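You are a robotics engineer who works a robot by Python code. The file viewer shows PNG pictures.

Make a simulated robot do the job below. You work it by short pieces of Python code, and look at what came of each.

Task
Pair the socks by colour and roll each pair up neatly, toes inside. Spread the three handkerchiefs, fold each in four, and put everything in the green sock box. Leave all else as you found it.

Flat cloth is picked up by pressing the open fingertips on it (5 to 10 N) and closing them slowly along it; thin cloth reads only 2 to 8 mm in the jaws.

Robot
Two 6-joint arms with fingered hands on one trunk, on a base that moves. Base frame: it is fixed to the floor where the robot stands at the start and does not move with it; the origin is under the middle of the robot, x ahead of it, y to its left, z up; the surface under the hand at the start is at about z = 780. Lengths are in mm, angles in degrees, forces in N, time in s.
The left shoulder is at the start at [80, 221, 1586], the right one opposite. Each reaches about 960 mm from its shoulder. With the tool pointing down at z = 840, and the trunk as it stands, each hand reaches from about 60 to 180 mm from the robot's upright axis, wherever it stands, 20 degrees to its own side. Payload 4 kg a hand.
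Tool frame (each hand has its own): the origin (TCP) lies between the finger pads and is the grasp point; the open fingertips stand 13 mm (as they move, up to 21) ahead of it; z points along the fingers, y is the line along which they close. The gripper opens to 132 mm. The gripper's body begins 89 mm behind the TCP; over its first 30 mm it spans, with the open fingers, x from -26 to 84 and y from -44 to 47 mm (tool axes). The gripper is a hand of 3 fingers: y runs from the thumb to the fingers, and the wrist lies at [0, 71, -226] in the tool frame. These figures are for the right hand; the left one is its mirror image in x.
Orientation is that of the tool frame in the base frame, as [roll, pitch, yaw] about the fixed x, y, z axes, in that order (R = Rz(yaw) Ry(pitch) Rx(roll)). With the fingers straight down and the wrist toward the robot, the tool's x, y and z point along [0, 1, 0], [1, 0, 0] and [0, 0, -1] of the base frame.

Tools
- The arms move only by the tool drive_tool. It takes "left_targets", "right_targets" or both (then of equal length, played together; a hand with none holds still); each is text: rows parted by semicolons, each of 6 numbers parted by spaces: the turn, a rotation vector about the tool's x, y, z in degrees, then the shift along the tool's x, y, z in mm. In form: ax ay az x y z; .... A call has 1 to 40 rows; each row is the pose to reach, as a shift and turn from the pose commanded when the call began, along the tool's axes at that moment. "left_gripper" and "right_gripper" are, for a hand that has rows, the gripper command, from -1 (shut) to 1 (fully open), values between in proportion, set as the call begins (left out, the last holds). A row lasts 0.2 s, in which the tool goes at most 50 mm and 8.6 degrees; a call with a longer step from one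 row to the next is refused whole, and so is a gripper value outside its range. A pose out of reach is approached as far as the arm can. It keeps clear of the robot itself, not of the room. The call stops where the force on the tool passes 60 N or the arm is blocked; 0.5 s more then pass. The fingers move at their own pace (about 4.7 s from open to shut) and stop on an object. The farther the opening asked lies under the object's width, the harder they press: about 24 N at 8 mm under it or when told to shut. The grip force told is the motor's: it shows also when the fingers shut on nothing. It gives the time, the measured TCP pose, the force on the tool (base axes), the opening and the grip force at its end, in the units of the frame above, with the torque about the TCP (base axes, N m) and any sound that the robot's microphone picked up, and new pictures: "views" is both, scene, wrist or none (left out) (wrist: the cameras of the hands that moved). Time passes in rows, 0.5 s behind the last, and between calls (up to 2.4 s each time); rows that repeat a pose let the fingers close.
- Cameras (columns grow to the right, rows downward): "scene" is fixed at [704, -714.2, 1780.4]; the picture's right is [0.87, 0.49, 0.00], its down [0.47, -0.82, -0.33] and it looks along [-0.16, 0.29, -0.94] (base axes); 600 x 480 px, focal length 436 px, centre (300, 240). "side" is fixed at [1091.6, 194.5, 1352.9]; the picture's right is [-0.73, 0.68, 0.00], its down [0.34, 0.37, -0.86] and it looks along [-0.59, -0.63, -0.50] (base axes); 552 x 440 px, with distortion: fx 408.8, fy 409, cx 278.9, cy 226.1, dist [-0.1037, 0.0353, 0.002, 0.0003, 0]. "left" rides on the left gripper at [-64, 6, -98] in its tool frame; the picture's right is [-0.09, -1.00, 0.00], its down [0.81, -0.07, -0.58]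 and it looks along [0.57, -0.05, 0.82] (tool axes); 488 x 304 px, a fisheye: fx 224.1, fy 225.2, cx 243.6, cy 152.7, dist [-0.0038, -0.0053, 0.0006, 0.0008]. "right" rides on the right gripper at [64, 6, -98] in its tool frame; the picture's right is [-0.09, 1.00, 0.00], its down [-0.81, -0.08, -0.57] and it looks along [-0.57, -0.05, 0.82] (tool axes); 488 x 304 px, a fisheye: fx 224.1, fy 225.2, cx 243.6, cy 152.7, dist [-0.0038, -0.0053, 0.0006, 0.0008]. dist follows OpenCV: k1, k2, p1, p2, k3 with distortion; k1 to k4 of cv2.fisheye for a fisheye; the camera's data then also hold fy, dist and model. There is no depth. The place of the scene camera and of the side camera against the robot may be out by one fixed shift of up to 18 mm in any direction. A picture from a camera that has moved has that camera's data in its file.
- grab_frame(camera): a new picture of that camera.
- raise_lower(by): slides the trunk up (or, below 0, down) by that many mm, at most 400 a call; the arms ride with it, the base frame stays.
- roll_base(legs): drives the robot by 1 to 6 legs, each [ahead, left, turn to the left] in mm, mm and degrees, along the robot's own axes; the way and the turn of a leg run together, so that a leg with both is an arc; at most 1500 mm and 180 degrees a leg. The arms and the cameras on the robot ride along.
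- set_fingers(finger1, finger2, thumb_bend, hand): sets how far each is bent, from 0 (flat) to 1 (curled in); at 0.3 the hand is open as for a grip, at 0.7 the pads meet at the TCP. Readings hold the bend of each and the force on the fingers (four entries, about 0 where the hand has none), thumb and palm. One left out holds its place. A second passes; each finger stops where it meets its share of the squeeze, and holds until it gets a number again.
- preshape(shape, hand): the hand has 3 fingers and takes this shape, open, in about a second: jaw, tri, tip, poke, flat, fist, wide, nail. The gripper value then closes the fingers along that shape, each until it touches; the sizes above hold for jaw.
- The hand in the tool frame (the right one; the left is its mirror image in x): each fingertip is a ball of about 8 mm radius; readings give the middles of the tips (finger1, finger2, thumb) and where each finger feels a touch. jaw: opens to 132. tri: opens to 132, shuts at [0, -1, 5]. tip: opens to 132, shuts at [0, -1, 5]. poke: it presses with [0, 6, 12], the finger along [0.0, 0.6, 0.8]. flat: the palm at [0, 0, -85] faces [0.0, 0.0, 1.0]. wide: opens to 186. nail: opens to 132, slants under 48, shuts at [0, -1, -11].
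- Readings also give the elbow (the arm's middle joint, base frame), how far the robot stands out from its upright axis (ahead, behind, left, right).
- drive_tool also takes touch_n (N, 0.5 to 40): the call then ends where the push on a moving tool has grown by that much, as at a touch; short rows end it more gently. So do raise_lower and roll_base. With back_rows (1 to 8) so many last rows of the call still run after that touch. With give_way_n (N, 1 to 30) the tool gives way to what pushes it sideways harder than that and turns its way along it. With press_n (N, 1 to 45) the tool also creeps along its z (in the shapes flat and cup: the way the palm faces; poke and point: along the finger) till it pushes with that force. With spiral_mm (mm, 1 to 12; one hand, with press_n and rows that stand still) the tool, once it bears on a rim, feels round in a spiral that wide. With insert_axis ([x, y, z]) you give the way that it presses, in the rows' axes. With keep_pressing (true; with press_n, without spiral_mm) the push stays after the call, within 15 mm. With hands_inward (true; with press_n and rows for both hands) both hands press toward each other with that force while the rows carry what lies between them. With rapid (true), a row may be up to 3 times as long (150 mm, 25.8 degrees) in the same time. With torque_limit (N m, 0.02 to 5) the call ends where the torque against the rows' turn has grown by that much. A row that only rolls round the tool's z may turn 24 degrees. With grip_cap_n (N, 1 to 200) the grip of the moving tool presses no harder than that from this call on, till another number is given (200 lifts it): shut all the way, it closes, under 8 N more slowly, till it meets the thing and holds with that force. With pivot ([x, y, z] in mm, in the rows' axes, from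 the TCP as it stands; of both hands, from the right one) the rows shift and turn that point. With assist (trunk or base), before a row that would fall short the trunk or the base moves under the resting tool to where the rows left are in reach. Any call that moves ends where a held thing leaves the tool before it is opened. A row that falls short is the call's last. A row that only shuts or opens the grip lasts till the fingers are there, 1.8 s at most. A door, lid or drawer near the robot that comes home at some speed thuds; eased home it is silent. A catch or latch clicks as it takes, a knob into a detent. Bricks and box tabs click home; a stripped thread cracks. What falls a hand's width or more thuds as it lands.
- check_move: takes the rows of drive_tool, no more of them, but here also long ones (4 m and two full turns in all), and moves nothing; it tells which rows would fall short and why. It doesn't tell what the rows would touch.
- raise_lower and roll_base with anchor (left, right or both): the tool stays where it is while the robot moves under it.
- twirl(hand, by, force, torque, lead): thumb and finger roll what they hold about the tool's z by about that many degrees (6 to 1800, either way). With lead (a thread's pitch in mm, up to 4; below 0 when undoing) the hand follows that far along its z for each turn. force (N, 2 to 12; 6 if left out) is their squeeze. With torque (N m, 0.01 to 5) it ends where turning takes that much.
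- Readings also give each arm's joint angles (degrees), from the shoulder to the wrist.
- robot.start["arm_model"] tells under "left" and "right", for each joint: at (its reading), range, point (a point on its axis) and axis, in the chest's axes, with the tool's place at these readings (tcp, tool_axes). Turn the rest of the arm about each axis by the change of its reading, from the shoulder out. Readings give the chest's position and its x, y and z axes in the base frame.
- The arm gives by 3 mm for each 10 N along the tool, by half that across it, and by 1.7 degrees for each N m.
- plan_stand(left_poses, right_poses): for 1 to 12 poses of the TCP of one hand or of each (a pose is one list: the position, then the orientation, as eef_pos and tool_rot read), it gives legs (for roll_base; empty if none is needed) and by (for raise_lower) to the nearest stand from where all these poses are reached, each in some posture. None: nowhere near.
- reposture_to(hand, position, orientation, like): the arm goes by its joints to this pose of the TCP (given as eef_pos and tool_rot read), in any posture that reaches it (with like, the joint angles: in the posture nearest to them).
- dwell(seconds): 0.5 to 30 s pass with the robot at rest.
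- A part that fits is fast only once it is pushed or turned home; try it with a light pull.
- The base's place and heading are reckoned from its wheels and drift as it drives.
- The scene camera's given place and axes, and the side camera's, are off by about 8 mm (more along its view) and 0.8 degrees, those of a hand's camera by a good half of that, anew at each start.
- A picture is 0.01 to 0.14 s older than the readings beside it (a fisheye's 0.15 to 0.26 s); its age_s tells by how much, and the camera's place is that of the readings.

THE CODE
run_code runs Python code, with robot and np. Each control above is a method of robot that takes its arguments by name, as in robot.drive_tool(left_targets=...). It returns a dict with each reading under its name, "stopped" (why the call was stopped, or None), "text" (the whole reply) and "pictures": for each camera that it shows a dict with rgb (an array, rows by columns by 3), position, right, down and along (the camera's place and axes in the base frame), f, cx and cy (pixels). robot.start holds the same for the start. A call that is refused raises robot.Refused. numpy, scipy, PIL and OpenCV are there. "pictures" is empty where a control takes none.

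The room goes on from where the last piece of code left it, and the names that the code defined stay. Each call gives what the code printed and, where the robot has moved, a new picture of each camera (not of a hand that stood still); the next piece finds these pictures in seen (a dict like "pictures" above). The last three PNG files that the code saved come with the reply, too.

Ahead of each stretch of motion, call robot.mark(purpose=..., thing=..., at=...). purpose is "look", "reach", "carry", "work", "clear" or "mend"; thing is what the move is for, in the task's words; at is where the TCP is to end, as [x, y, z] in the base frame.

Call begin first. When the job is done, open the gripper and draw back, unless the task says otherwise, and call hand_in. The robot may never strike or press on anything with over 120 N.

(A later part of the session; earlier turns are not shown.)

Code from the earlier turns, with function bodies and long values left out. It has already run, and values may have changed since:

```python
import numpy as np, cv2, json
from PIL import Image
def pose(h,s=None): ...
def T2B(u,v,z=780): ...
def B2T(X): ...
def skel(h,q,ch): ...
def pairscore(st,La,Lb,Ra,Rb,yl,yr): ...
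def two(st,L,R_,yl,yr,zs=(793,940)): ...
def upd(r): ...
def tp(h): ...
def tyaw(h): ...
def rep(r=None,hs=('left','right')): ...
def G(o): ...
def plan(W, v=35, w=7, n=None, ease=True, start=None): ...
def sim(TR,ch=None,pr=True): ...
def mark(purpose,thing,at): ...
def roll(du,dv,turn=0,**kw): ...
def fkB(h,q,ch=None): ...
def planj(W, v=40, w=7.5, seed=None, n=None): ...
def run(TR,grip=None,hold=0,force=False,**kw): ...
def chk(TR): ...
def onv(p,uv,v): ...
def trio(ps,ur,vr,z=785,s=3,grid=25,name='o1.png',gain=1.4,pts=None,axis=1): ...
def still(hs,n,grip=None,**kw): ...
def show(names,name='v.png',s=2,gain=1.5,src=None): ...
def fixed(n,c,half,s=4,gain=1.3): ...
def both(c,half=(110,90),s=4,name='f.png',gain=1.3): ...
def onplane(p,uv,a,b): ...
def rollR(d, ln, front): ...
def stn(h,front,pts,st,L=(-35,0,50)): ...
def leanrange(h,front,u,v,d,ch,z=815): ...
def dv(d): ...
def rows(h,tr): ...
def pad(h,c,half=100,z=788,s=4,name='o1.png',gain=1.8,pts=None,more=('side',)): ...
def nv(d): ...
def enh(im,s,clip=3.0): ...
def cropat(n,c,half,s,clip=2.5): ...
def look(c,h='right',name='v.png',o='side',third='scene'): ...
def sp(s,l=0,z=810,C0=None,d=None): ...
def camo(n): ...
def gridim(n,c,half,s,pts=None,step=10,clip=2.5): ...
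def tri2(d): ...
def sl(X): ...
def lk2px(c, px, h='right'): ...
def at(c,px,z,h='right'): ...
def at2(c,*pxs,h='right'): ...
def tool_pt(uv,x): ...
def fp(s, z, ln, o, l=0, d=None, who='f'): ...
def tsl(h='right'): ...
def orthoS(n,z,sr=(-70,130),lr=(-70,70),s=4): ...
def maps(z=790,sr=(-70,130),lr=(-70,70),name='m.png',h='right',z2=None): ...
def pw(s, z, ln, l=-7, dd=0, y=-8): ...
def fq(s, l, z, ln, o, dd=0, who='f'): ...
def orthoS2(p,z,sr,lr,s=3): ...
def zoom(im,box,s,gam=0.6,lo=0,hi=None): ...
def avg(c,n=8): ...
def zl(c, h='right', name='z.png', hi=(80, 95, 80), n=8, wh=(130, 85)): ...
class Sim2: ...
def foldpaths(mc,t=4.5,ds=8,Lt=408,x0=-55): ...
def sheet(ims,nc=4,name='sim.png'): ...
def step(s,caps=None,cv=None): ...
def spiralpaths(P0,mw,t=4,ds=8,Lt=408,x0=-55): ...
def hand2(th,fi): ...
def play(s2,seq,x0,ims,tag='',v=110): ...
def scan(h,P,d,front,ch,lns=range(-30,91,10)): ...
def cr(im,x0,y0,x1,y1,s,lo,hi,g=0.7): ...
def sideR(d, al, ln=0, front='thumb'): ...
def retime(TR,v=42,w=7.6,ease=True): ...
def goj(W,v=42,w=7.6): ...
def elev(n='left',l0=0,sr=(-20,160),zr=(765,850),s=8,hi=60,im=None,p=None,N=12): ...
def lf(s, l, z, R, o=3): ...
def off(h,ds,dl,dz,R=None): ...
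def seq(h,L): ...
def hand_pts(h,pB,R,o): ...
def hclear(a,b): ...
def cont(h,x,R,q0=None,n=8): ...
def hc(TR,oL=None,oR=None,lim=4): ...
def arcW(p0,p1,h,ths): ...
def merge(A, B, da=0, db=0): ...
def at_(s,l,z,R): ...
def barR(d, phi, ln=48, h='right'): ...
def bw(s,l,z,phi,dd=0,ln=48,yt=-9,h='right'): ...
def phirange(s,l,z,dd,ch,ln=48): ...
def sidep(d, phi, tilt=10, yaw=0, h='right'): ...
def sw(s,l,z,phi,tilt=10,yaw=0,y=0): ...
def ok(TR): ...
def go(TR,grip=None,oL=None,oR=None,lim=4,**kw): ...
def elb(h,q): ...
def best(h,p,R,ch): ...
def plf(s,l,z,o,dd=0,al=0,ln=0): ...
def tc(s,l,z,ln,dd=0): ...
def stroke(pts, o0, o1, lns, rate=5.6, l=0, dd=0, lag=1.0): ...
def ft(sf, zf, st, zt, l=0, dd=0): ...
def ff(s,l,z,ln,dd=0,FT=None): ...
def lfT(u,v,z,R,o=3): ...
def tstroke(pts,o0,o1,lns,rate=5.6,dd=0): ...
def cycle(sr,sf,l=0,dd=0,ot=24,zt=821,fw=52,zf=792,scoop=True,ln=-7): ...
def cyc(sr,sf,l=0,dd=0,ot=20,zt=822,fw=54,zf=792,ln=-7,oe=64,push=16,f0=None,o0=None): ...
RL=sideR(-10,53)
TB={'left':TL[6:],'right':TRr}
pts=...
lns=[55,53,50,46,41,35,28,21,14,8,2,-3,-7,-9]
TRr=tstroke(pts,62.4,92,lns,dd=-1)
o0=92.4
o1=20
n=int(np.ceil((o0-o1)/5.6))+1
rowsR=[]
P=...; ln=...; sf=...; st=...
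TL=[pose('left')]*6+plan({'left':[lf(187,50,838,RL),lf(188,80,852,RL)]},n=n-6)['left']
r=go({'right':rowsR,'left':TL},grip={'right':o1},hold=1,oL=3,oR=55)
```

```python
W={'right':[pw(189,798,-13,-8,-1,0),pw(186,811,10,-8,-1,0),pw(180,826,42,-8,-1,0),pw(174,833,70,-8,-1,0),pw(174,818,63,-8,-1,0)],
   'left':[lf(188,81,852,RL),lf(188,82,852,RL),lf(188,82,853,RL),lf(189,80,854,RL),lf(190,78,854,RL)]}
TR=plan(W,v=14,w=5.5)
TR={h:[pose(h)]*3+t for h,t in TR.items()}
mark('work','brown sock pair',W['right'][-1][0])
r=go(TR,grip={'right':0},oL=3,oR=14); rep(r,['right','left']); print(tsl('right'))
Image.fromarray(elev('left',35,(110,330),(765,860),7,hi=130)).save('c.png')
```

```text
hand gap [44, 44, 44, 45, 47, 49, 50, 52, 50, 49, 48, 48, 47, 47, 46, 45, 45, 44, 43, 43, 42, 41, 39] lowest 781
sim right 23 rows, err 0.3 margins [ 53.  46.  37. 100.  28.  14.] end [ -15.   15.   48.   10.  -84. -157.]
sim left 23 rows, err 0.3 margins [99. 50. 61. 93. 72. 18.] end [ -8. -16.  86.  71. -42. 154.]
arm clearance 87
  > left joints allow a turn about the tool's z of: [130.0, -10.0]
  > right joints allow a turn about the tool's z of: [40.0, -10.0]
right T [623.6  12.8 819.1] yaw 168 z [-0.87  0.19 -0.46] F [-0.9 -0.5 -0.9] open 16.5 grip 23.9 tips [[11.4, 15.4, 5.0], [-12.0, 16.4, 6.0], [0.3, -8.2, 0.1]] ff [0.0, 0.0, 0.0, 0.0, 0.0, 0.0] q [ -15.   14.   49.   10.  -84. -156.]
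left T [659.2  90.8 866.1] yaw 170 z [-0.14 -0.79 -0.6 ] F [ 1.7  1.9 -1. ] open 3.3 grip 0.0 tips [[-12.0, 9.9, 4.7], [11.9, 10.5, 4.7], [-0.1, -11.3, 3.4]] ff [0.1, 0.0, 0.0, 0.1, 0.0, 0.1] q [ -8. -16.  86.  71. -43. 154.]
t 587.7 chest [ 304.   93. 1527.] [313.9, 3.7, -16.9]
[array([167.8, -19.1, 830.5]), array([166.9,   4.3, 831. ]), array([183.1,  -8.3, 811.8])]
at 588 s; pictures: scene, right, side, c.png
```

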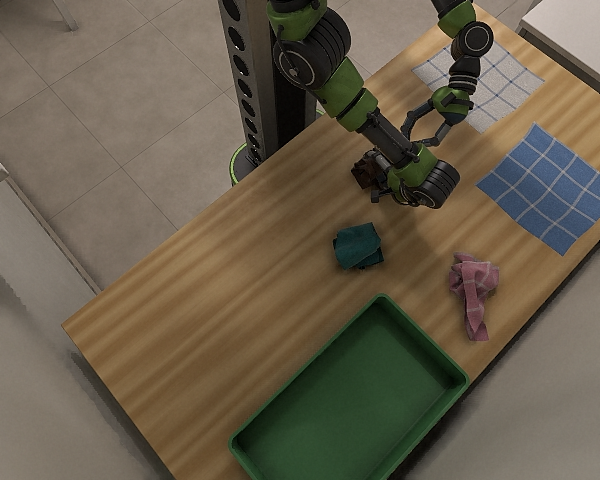

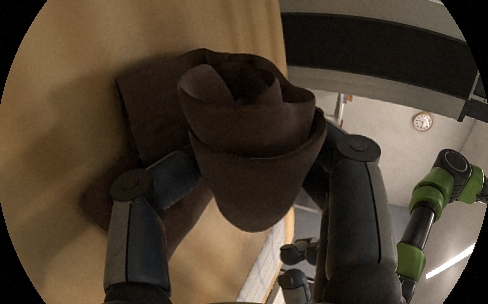

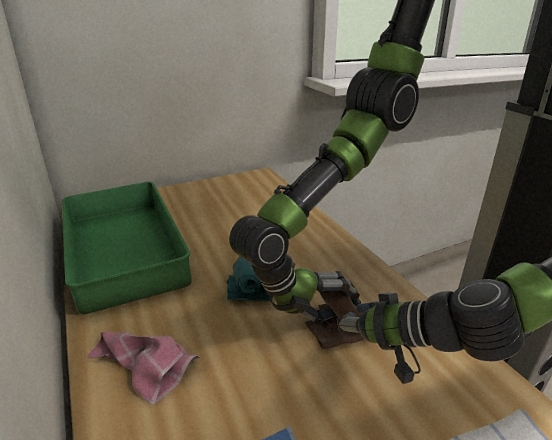

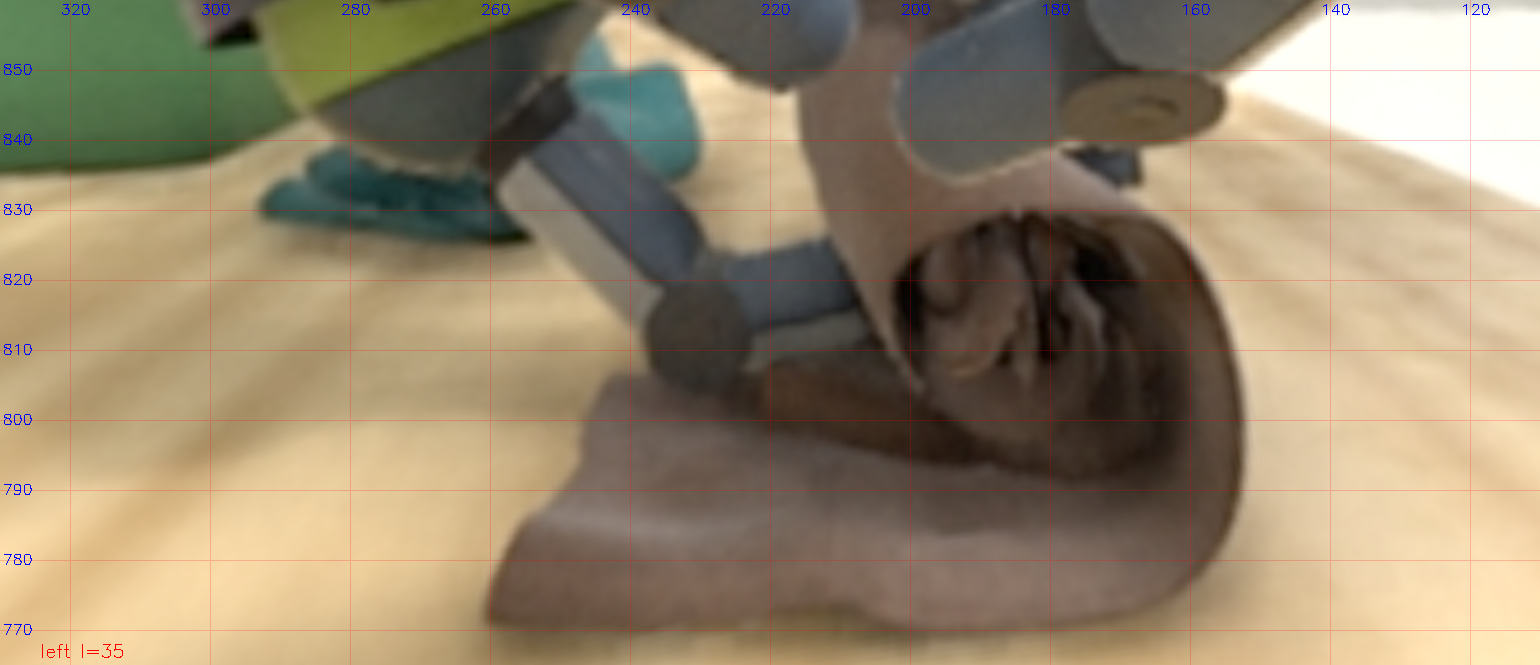

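```python
o1=62; n=9
TL=plan({'left':[lf(188,56,849,RL),lf(188,44,835,RL),lf(189,39,824,RL),lf(190,35,817,RL)]},n=13)['left']
pts=[(183+0.5*i,-8.3-0.1*i,811.8-0.7*i) for i in range(1,n+1)]
TRr=tstroke(pts,8,o1,[63-0.7*i for i in range(1,n+1)],dd=-1)
TB={'left':TL[4:],'right':TRr}
mark('work','brown sock pair',B2T(TL[-1][0]))
r=go({'left':TL[:4]},oL=3,oR=16)
r=go(TB,grip={'right':o1},oL=3,oR=40,lim=-5); rep(r,['left']); print(tsl('right'),tsl('left'))
a=elev('left',30,(110,330),(765,850),6,hi=130)
pts=[(192,-8,805),(199,-8,805),(207,-8,805),(215,-9,806),(221,-9,807),(226,-9,808),(229,-10,809),(231,-10,809),(232,-10,810),(233,-10,810),(233,-10,811),(233,-10,812)]
lns=[55,53,50,46,41,35,28,21,14,8,3,0]
TRr=tstroke(pts,62.4,92,lns,dd=-1)
mark('clear','brown sock pair',B2T(TRr[-1][0]))
r=go({'right':TRr},grip={'right':92},oL=3,oR=88); rep(r,['right','left']); print(tsl('right'),tsl('left'))
Image.fromarray(np.vstack([a,elev('left',30,(110,330),(765,850),6,hi=130)])).save('c.png')
```

```text
hand gap [37, 32, 27, 23] lowest 781
sim left 4 rows, err 0.1 margins [95. 50. 61. 92. 73. 17.] end [-12. -16.  85.  72. -38. 155.]
arm clearance 72
hand gap [20, 18, 16, 16, 17, 18, 19, 20, 18] lowest 783
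sim left 9 rows, err 0.1 margins [89. 50. 62. 84. 78. 17.] end [-18. -13.  76.  80. -31. 148.]
sim right 9 rows, err 0.2 margins [ 91.  73.  49. 154.  27.  16.] end [ -16.    7.   66.    8.  -88. -153.]
arm clearance 46
  > left joints allow a turn about the tool's z of: [340.0, 0.0]
  > right joints allow a turn about the tool's z of: [80.0, -20.0]
left T [650.2  47.7 828.7] yaw 170 z [-0.14 -0.79 -0.6 ] F [ 1.6  2.5 -0.8] open 3.3 grip 0.1 tips [[-12.0, 9.9, 4.7], [11.9, 10.5, 4.7], [-0.1, -11.3, 3.4]] ff [0.0, 0.0, 0.0, 0.1, 0.1, 0.0] q [-18. -13.  76.  81. -31. 147.]
t 591.6 chest [ 304.   93. 1527.] [314.0, 3.7, -16.9]
[array([144.1, -20.2, 868.1]), array([144.2,   3.3, 869.2]), array([189.7,  -9.2, 801.6])] [array([189. ,  34.6, 816.3]), array([188.7,  20.2, 835.4]), array([210.3,  28.9, 826.6])]
hand gap [25, 24, 23, 23, 23, 24, 25, 26, 26, 27, 26, 26] lowest 787
sim right 12 rows, err 0.2 margins [ 65.  46.  51. 126.  27.  19.] end [ -42.  -20.   96.  -38.  -56. -110.]
arm clearance 44
  > right joints allow a turn about the tool's z of: [110.0, -30.0]
right T [623.   11.4 815.8] yaw 168 z [ 0.  0. -1.] F [ 0.6  0.2 -0.1] open 91.4 grip 0.0 tips [[12.9, 54.0, 5.2], [-12.1, 53.1, 5.9], [-0.2, -55.7, 4.2]] ff [0.1, 0.0, 0.1, 0.1, 0.0, 0.0] q [ -42.  -20.   96.  -39.  -56. -110.]
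left T [650.3  47.5 828.9] yaw 170 z [-0.14 -0.79 -0.6 ] F [ 1.6  2.3 -0.6] open 3.3 grip 0.0 tips [[-12.0, 9.9, 4.7], [11.9, 10.5, 4.7], [-0.1, -11.3, 3.4]] ff [0.0, 0.1, 0.0, 0.0, 0.0, 0.0] q [-18. -13.  76.  81. -31. 147.]
t 595.0 chest [ 303.   93. 1527.] [314.0, 3.7, -16.9]
[array([124.9, -21.2, 810.6]), array([126.3,   3.8, 809.9]), array([234.8, -10.4, 811.6])] [array([189.1,  34.4, 816.5]), array([188.8,  20.1, 835.6]), array([210.4,  28.7, 826.8])]
at 595 s; pictures: scene, right, left, side, c.png
```

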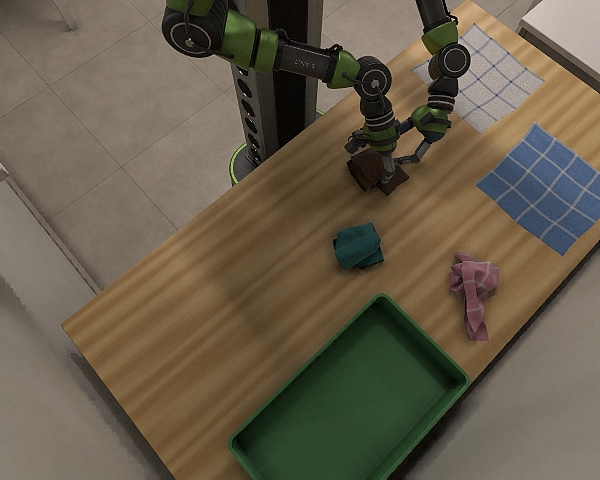

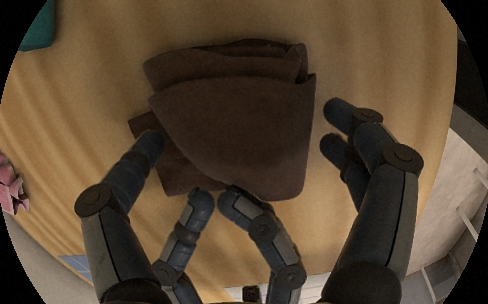

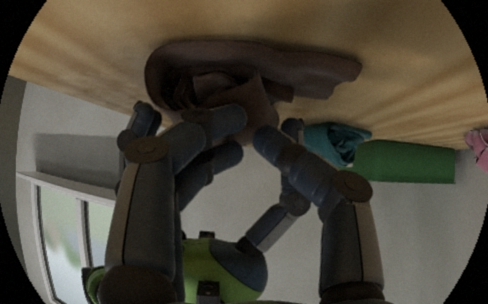

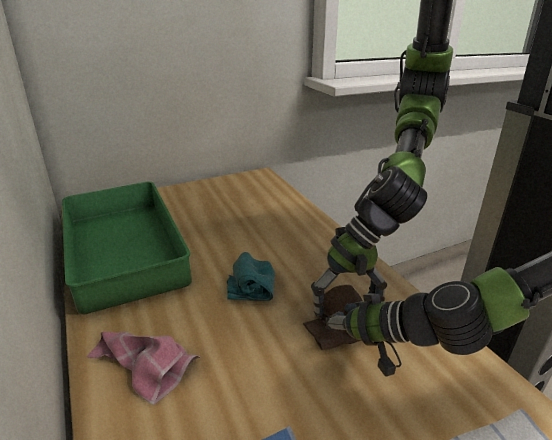

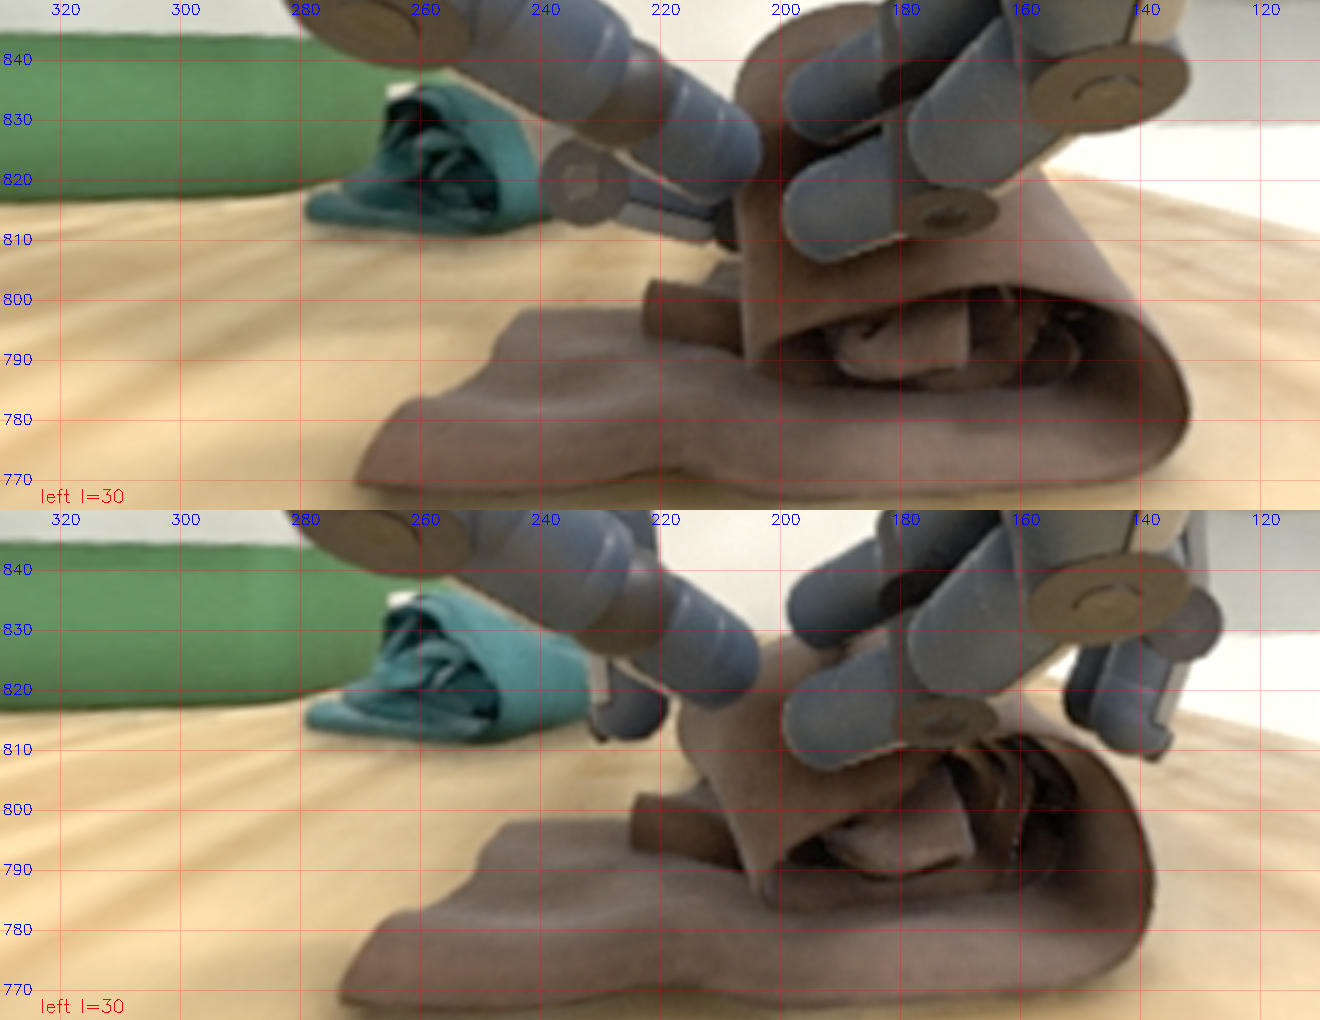

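```python
o0=91.4; o1=20; n=int(np.ceil((o0-o1)/5.6))+1
rowsR=[]
for zf,zt in((803,810),(795,808),(790,806)):
    (P,R),oo,ln=ft(234-np.sqrt(107.4**2-(zt-zf)**2),zf,234,zt,-10,-1); rowsR.append((T2B(*P),R))
pre=list(rowsR); rowsR=[]
for i in range(1,n+1):
    o=max(o1,o0-5.6*i); f=(o0-o)/(o0-o1)
    st=234-27*min(1,f*1.5); zt=806-7*min(1,f*3); zf=789.8
    sf=st-np.sqrt((o+16)**2-(zt-zf)**2)
    (P,R),oo,ln=ft(sf,zf,st,zt,-10,-1); rowsR.append((T2B(*P),R))
print(n,ln,sf,st)
TL=[pose('left')]*6+plan({'left':[lf(190,50,836,RL),lf(190,78,854,RL)]},n=n-6)['left']
mark('work','brown sock pair',P)
r=go({'right':pre},oL=3,oR=88)
r=go({'right':rowsR,'left':TL},grip={'right':o1},hold=1,oL=3,oR=55); rep(r,['right']); print(tsl('right'))
Image.fromarray(elev('left',20,(110,330),(765,860),7,hi=130)).save('c.png')
```

```text
14 -14.806506911897594 172.19540260252967 207
hand gap [27, 27, 27] lowest 780
sim right 3 rows, err 0.0 margins [ 59.  45.  53. 112.  60.  68.] end [-48. -21.  91. -52. -55. -95.]
arm clearance 45
hand gap [21, 21, 21, 21, 21, 21, 23, 28, 31, 32, 33, 36, 40, 42] lowest 775
sim right 14 rows, err 0.3 margins [ 55.  45.  56. 103.  59.  75.] end [-52. -20.  88. -61. -56. -85.]
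sim left 14 rows, err 0.3 margins [89. 50. 61. 83. 73. 18.] end [ -8. -16.  86.  71. -42. 154.]
arm clearance 46
  > left joints allow a turn about the tool's z of: [130.0, -10.0]
  > right joints allow a turn about the tool's z of: [290.0, -40.0]
right T [631.5   9.4 798.8] yaw 168 z [ 0.25 -0.05 -0.97] F [-1.1  0.6  1.9] open 19.5 grip 0.2 tips [[12.0, 19.1, 5.0], [-12.6, 18.8, 6.2], [0.1, -19.2, 3.6]] ff [0.2, 1.5, 0.0, 0.0, 0.0, 0.0] q [-52. -21.  89. -61. -57. -85.]
t 600.1 chest [ 303.   93. 1527.] [313.9, 3.7, -16.9]
[array([170.5, -21.4, 789. ]), array([171.6,   3.2, 788.1]), array([207.4, -10.3, 800.2])]
at 601 s; pictures: scene, right, left, side, c.png
```

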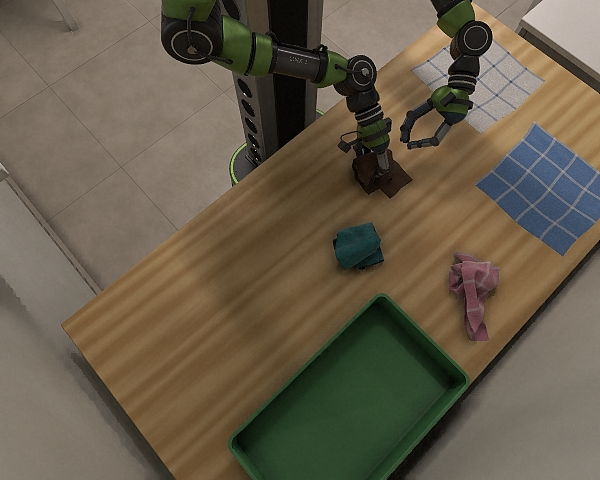

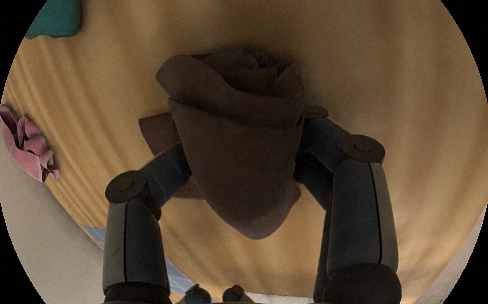

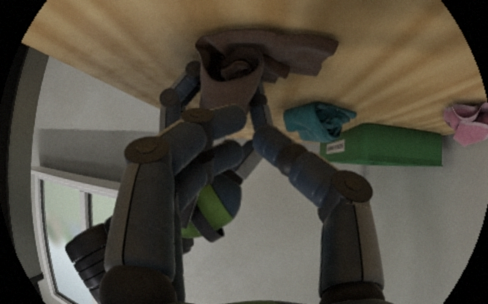

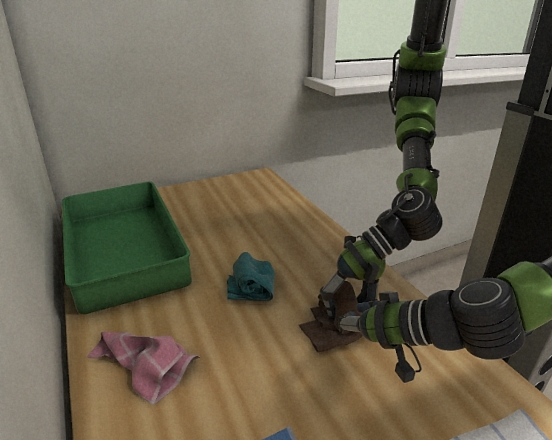

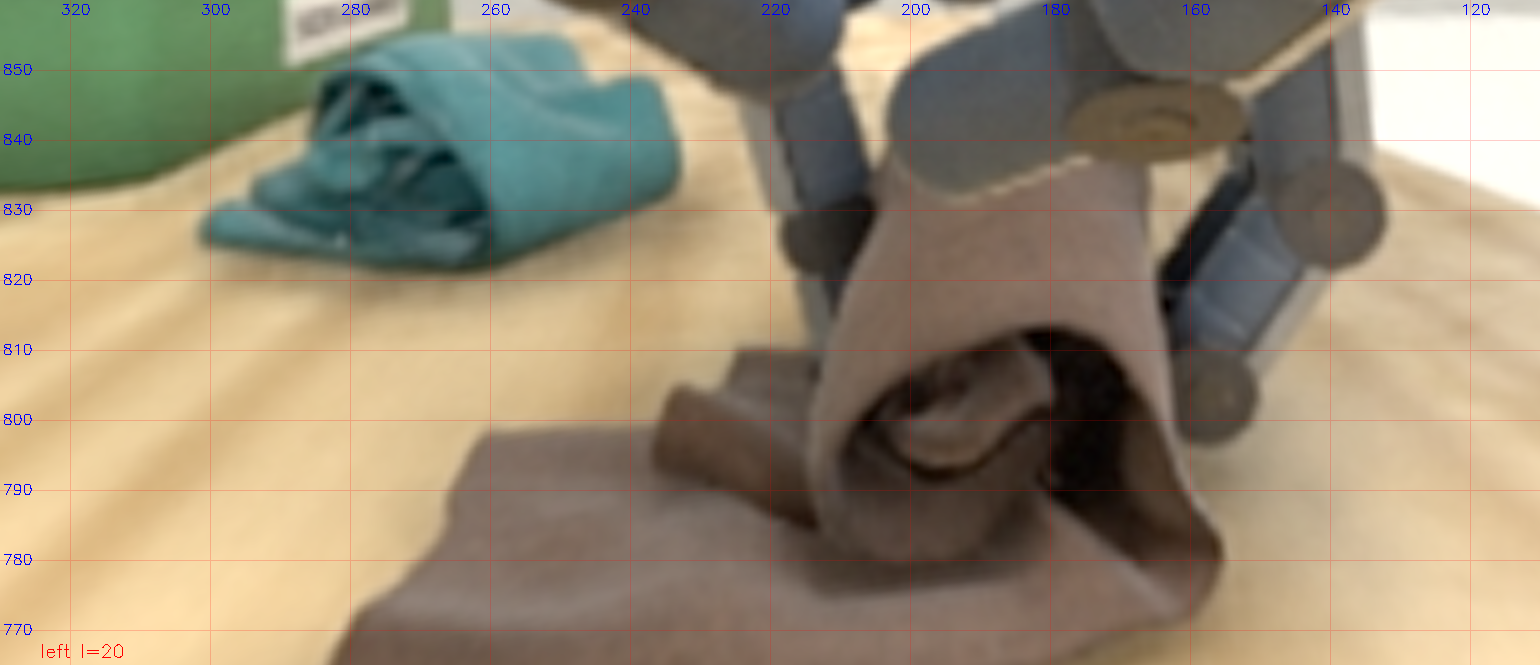

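```python
W={'right':[pw(190,798,-12,-10,-1,0),pw(187,811,10,-10,-1,0),pw(181,825,42,-10,-1,0),pw(175,831,68,-10,-1,0),pw(172,817,62,-10,-1,0)],
   'left':[lf(190,78.5,854,RL),lf(190,79,854,RL),lf(190,79,854,RL),lf(190,78,854,RL),lf(190,76,854,RL)]}
TR=plan(W,v=14,w=5.5)
TR={h:[pose(h)]*3+t for h,t in TR.items()}
mark('work','brown sock pair',W['right'][-1][0])
r=go(TR,grip={'right':0},oL=3,oR=16); rep(r,['right','left']); print(tsl('right'))
Image.fromarray(elev('left',35,(110,330),(765,860),7,hi=130)).save('c.png')
```

```text
hand gap [43, 43, 43, 44, 46, 47, 49, 51, 49, 48, 47, 46, 46, 46, 45, 44, 44, 43, 42, 42, 41, 39] lowest 780
sim right 22 rows, err 0.3 margins [ 55.  45.  42. 103.  28.  14.] end [ -15.   14.   50.   10.  -84. -156.]
sim left 22 rows, err 0.2 margins [98. 50. 61. 93. 73. 18.] end [ -9. -16.  86.  71. -41. 154.]
arm clearance 86
  > left joints allow a turn about the tool's z of: [130.0, -10.0]
  > right joints allow a turn about the tool's z of: [50.0, -10.0]
right T [620.4  11.3 817.8] yaw 168 z [-0.86  0.18 -0.47] F [-0.5 -1.  -1.2] open 18.2 grip 24.0 tips [[11.6, 15.9, 4.8], [-12.0, 17.0, 5.0], [-0.7, -9.3, -0.2]] ff [0.1, 0.0, 0.1, 0.0, 0.0, 0.0] q [ -15.   13.   51.    9.  -84. -156.]
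left T [659.7  87.9 865.8] yaw 170 z [-0.14 -0.78 -0.61] F [ 1.5  1.6 -1. ] open 3.3 grip 0.1 tips [[-12.0, 9.9, 4.7], [11.9, 10.5, 4.7], [-0.1, -11.3, 3.4]] ff [0.0, 0.1, 0.0, 0.1, 0.0, 0.1] q [ -9. -16.  86.  71. -41. 154.]
t 605.8 chest [ 304.   93. 1527.] [313.9, 3.7, -16.9]
[array([164.8, -21.5, 829.6]), array([164.4,   2.2, 830.4]), array([181.2,  -9.5, 809.7])]
at 607 s; pictures: scene, right, side, c.png
```

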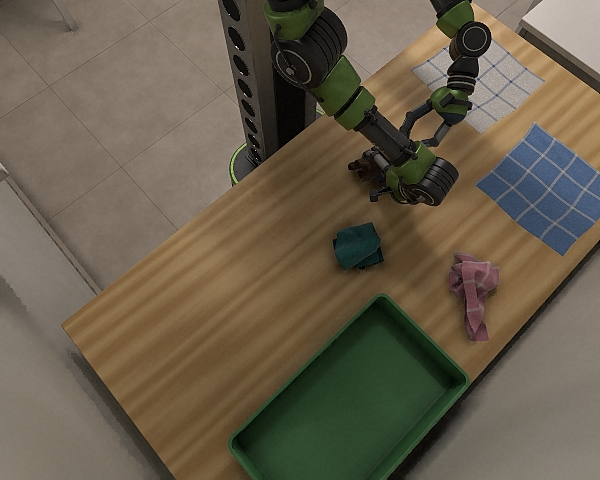

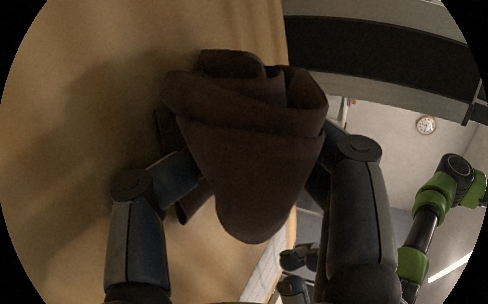

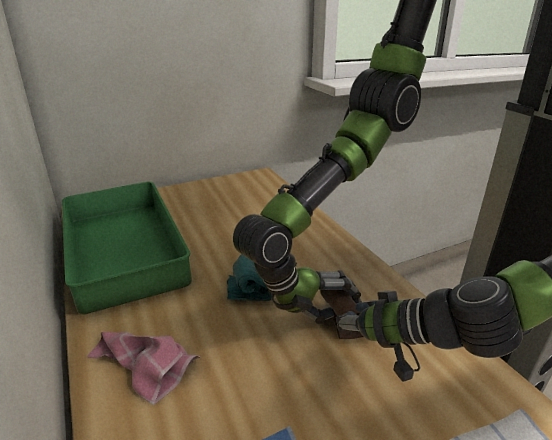

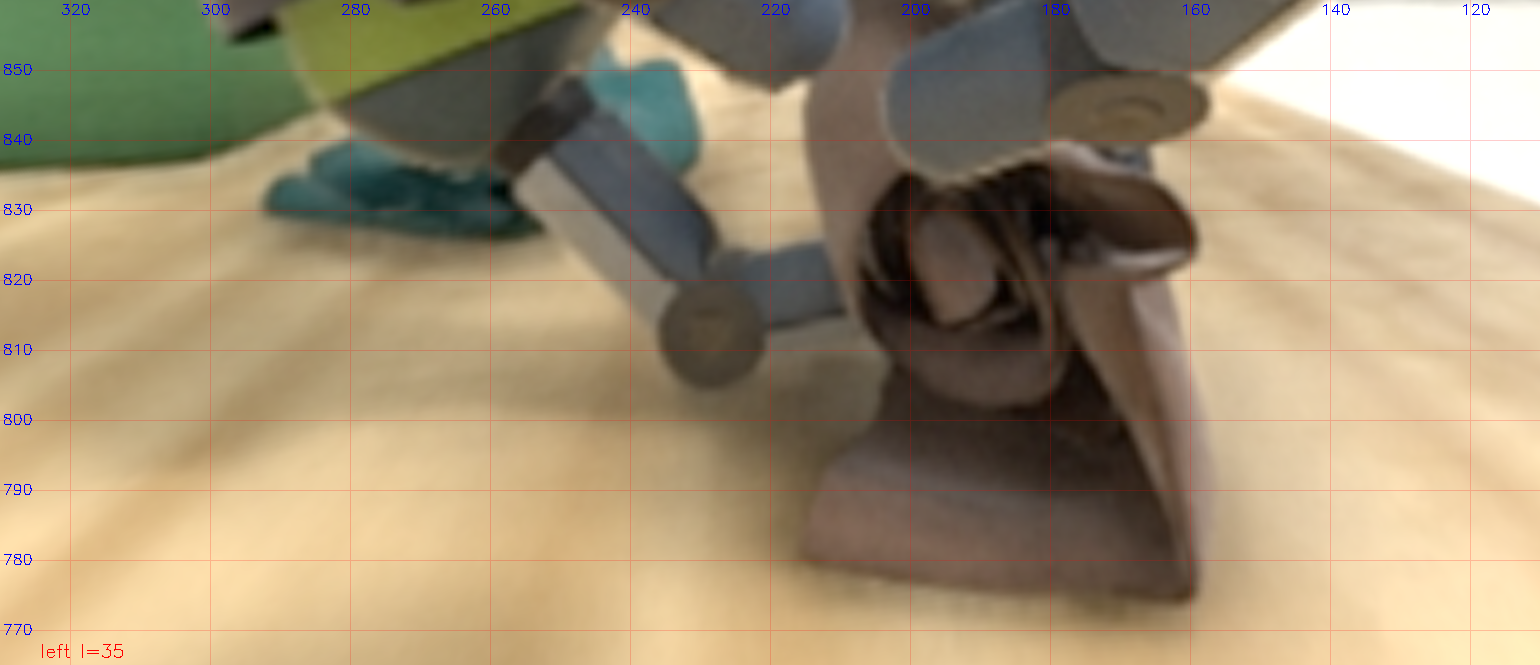

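```python
o1=62; n=9
TL=plan({'left':[lf(188,55,852,RL),lf(187,42,839,RL),lf(187,37,827,RL),lf(188,33,818,RL)]},n=13)['left']
pts=[(181+0.5*i,-9.5-0.1*i,809.7-0.6*i) for i in range(1,n+1)]
TRr=tstroke(pts,10,o1,[62-0.7*i for i in range(1,n+1)],dd=-1)
TB={'left':TL[4:],'right':TRr}
mark('work','brown sock pair',B2T(TL[-1][0]))
r=go({'left':TL[:4]},oL=3,oR=16)
r=go(TB,grip={'right':o1},oL=3,oR=40,lim=-5); rep(r,['left']); print(tsl('right'),tsl('left'))
a=elev('left',30,(110,330),(765,850),6,hi=130)
pts=[(190,-10,803),(197,-10,803),(205,-10,803),(213,-10,804),(220,-10,806),(226,-10,808),(231,-10,811),(235,-10,816),(238,-11,824),(240,-12,834),(241,-13,846),(242,-14,856)]
lns=[55,53,50,46,41,35,28,21,14,8,3,0]
TRr=tstroke(pts,62.4,92,lns,dd=-1)
mark('clear','brown sock pair',B2T(TRr[-1][0]))
r=go({'right':TRr},grip={'right':92},oL=3,oR=88); rep(r,['right','left']); print(tsl('right'),tsl('left'))
Image.fromarray(np.vstack([a,elev('left',30,(110,330),(765,850),6,hi=130)])).save('c.png')
```

```text
hand gap [35, 31, 25, 21] lowest 781
sim left 4 rows, err 0.1 margins [94. 50. 61. 93. 75. 16.] end [-13. -16.  86.  71. -37. 156.]
arm clearance 70
hand gap [19, 16, 15, 16, 16, 18, 18, 20, 18] lowest 783
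sim left 9 rows, err 0.1 margins [88. 50. 62. 84. 79. 16.] end [-19. -13.  77.  80. -31. 148.]
sim right 9 rows, err 0.2 margins [ 91.  71.  52. 155.  28.  16.] end [ -16.    5.   68.    7.  -87. -153.]
arm clearance 45
  > left joints allow a turn about the tool's z of: [340.0, 0.0]
  > right joints allow a turn about the tool's z of: [80.0, -20.0]
left T [648.5  46.3 830.6] yaw 170 z [-0.14 -0.78 -0.61] F [ 2.   3.1 -0.4] open 3.3 grip 0.0 tips [[-12.0, 9.9, 4.7], [11.9, 10.5, 4.7], [-0.1, -11.3, 3.4]] ff [0.1, 0.0, 0.0, 0.0, 0.1, 0.0] q [-19. -13.  77.  80. -31. 148.]
t 610.7 chest [ 304.   93. 1527.] [314.0, 3.7, -16.9]
[array([140.8, -21.5, 867.4]), array([141. ,   1.4, 867.6]), array([185.9, -10.3, 803. ])] [array([187.6,  33.1, 818.2]), array([187.2,  18.6, 837.2]), array([208.9,  27.2, 828.5])]
hand gap [27, 26, 25, 25, 24, 24, 25, 26, 27, 29, 30, 30] lowest 785
sim right 12 rows, err 0.2 margins [ 68.  45.  42. 129.  28.  19.] end [ -39.  -21.  105.  -35.  -61. -117.]
arm clearance 41
  > right joints allow a turn about the tool's z of: [90.0, -30.0]
right T [631.3   5.6 860. ] yaw 168 z [ 0.    0.01 -1.  ] F [-0.2  0.9 -0.4] open 91.7 grip 0.1 tips [[11.7, 53.8, 4.1], [-12.1, 54.7, 5.8], [0.8, -54.6, 3.8]] ff [0.0, 0.0, 0.1, 0.1, 0.0, 0.0] q [ -39.  -22.  105.  -35.  -60. -117.]
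left T [648.4  46.  830.6] yaw 170 z [-0.14 -0.78 -0.61] F [ 2.   2.3 -0.6] open 4.0 grip 0.0 tips [[-12.0, 9.9, 4.7], [11.9, 10.5, 4.7], [-0.1, -11.3, 3.4]] ff [0.1, 0.0, 0.0, 0.0, 0.0, 0.1] q [-19. -13.  77.  80. -31. 148.]
t 614.4 chest [ 303.   93. 1527.] [313.9, 3.7, -16.9]
[array([134.4, -24.2, 855.8]), array([ 1.339e+02, -4.000e-01,  8.543e+02]), array([243. , -15.2, 856.2])] [array([187.6,  32.8, 818.2]), array([187.1,  18.3, 837.2]), array([208.9,  26.8, 828.5])]
at 617 s; pictures: scene, right, left, side, c.png
```

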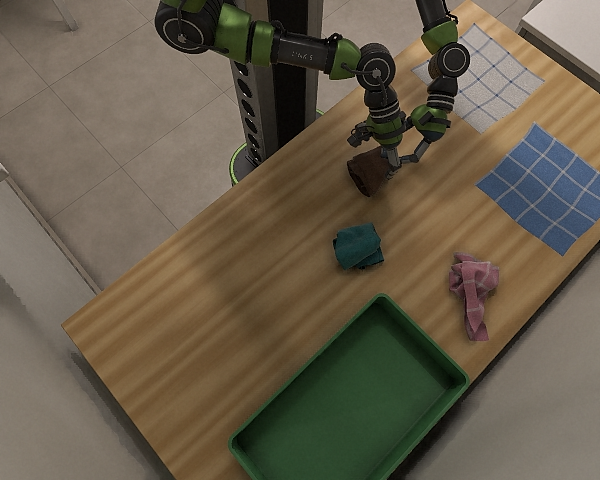

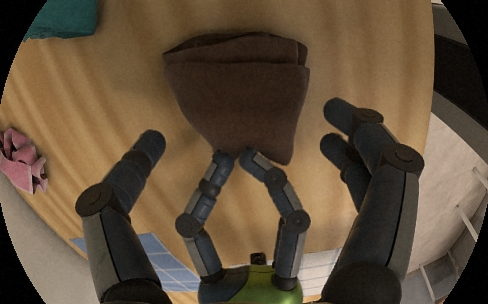

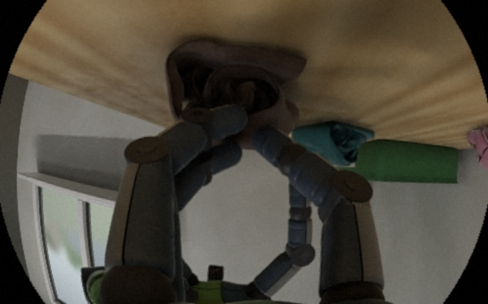

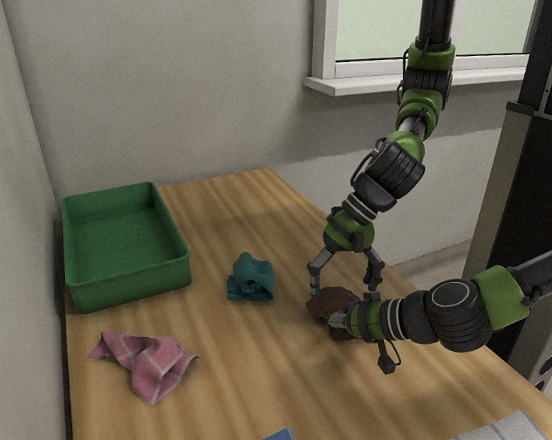

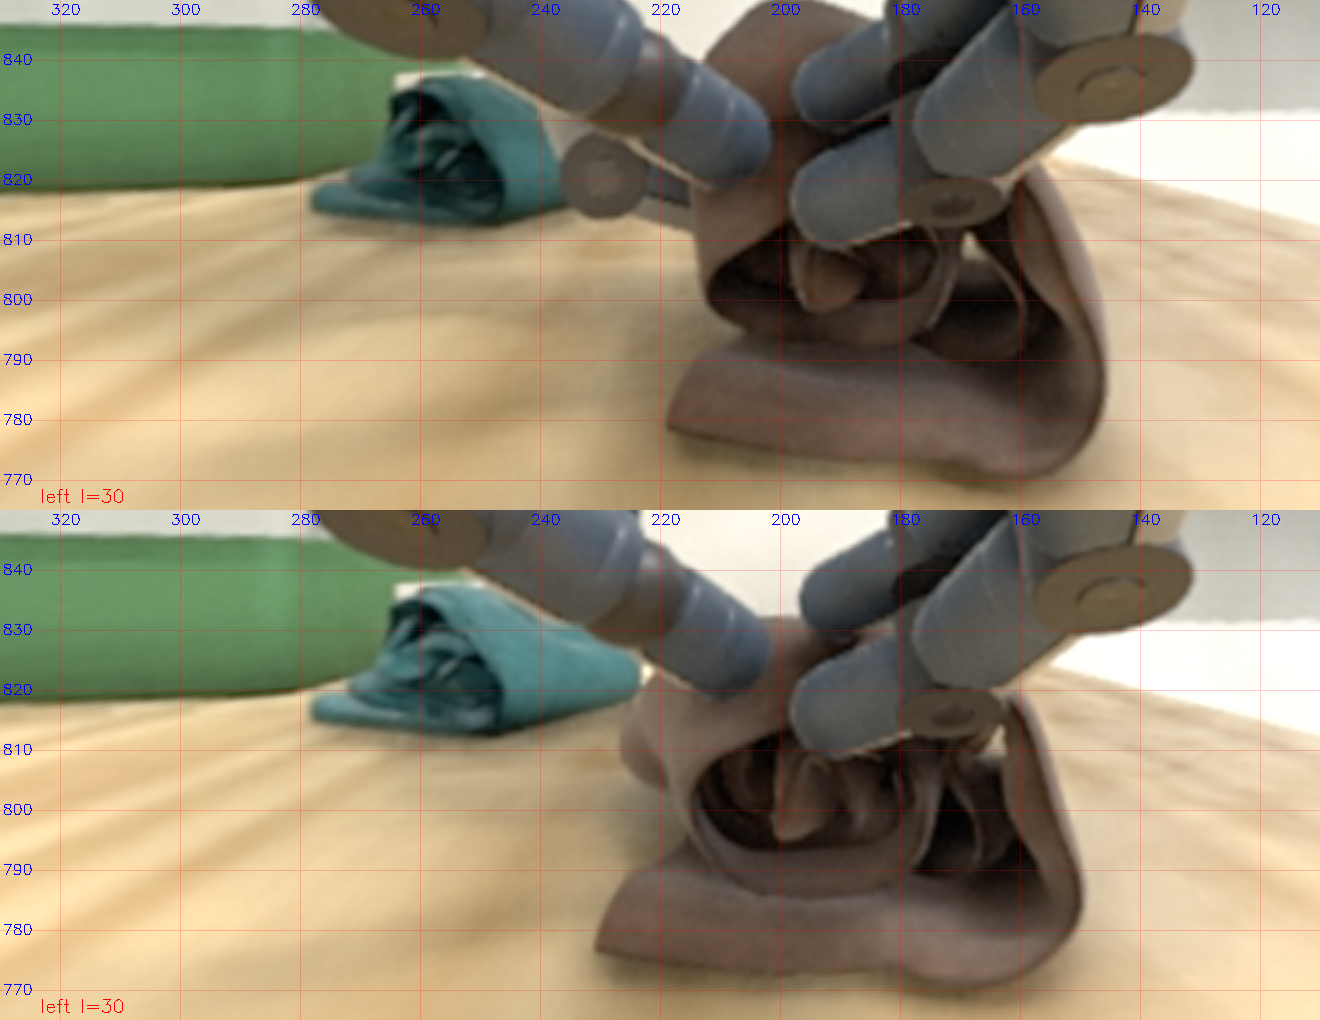

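```python
a=avg('scene',24); b=avg('side',24)
Image.fromarray(np.hstack([cr(a,435,240,515,350,8,20,200,0.9),cr(b,80,310,210,420,8,20,200,0.9)])).save('a.png')
ps=[dict(camo('scene'),rgb=a.astype(np.uint8)),dict(camo('side'),rgb=b.astype(np.uint8))]
trio(ps,(880,1120),(-160,90),z=790,s=3,grid=25,name='o1.png',gain=1.3)
```

```text
at 632 s; pictures: a.png, o1.png
```

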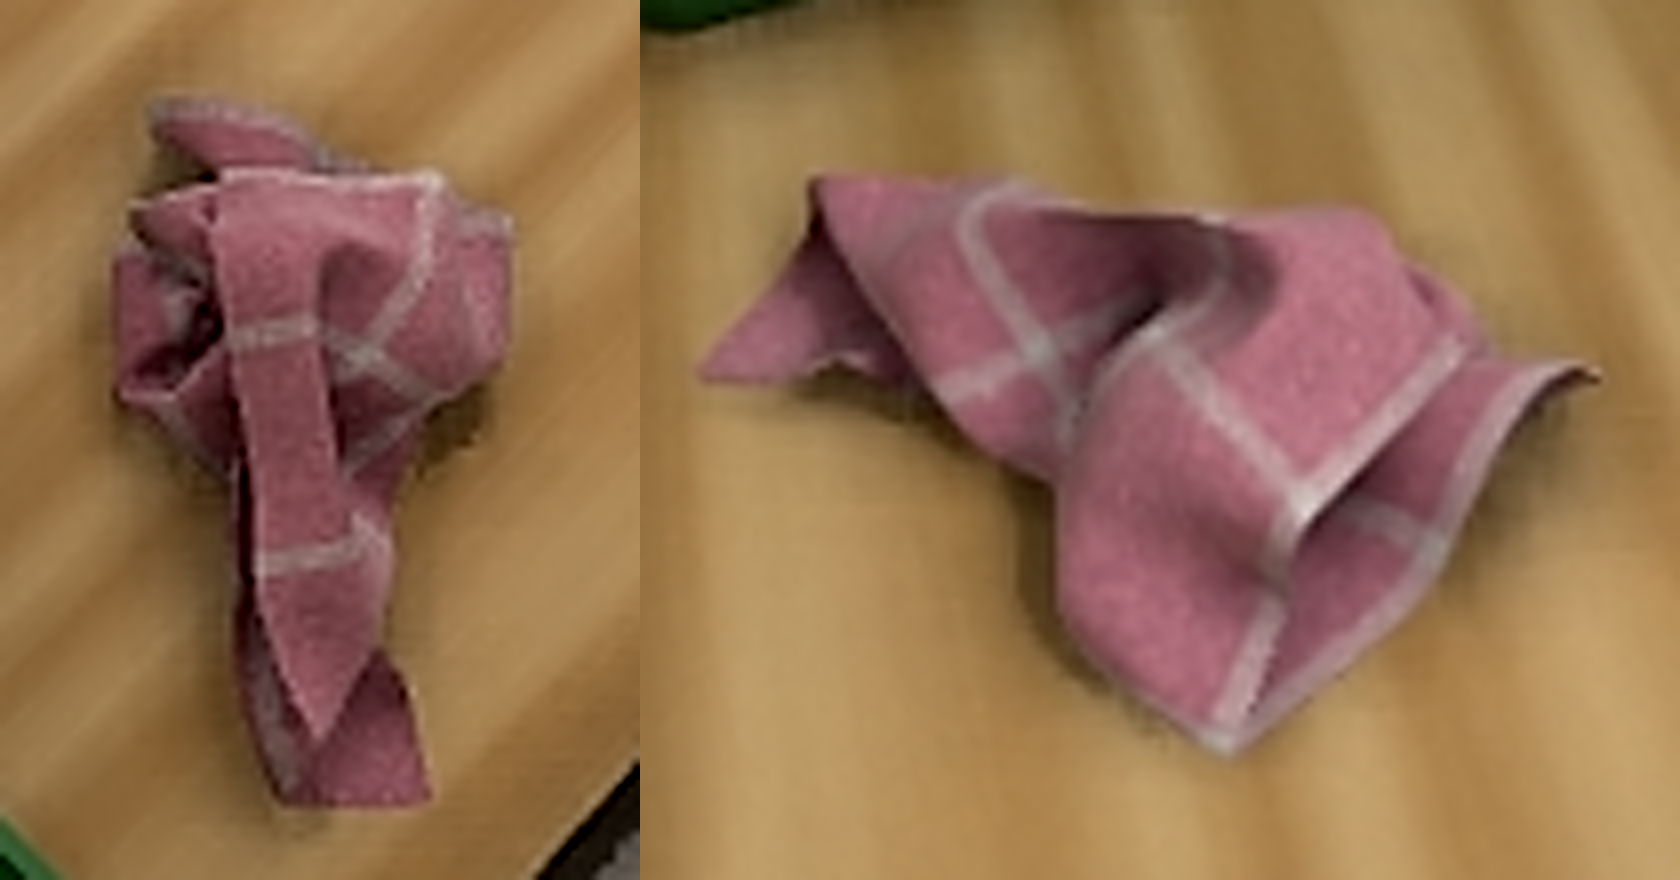

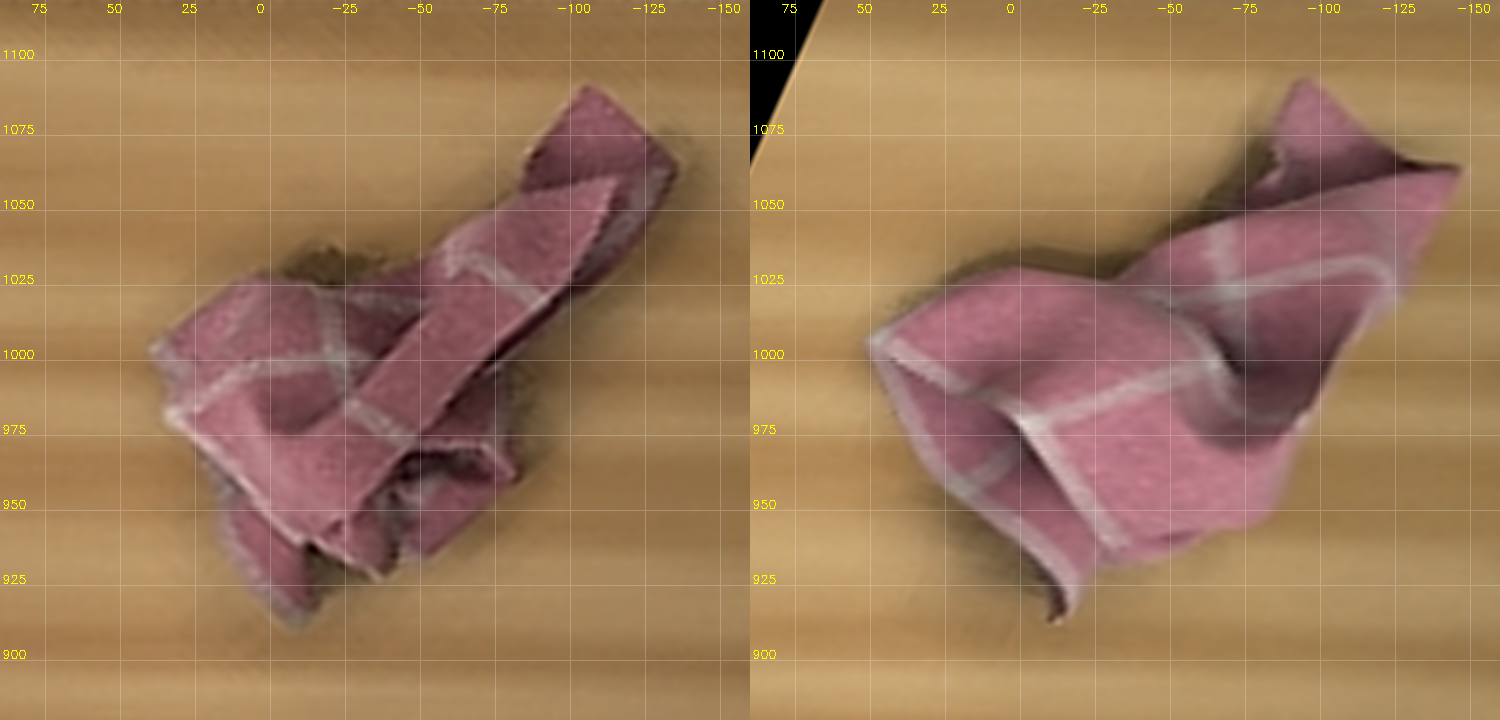

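```python
trio(ps,(780,1120),(130,470),z=781,s=2.4,grid=50,name='o1.png',gain=1.3)
trio(ps[:1],(450,800),(260,610),z=781,s=2.4,grid=50,name='o2.png',gain=1.3)
```

```text
at 632 s; pictures: o1.png, o2.png
```

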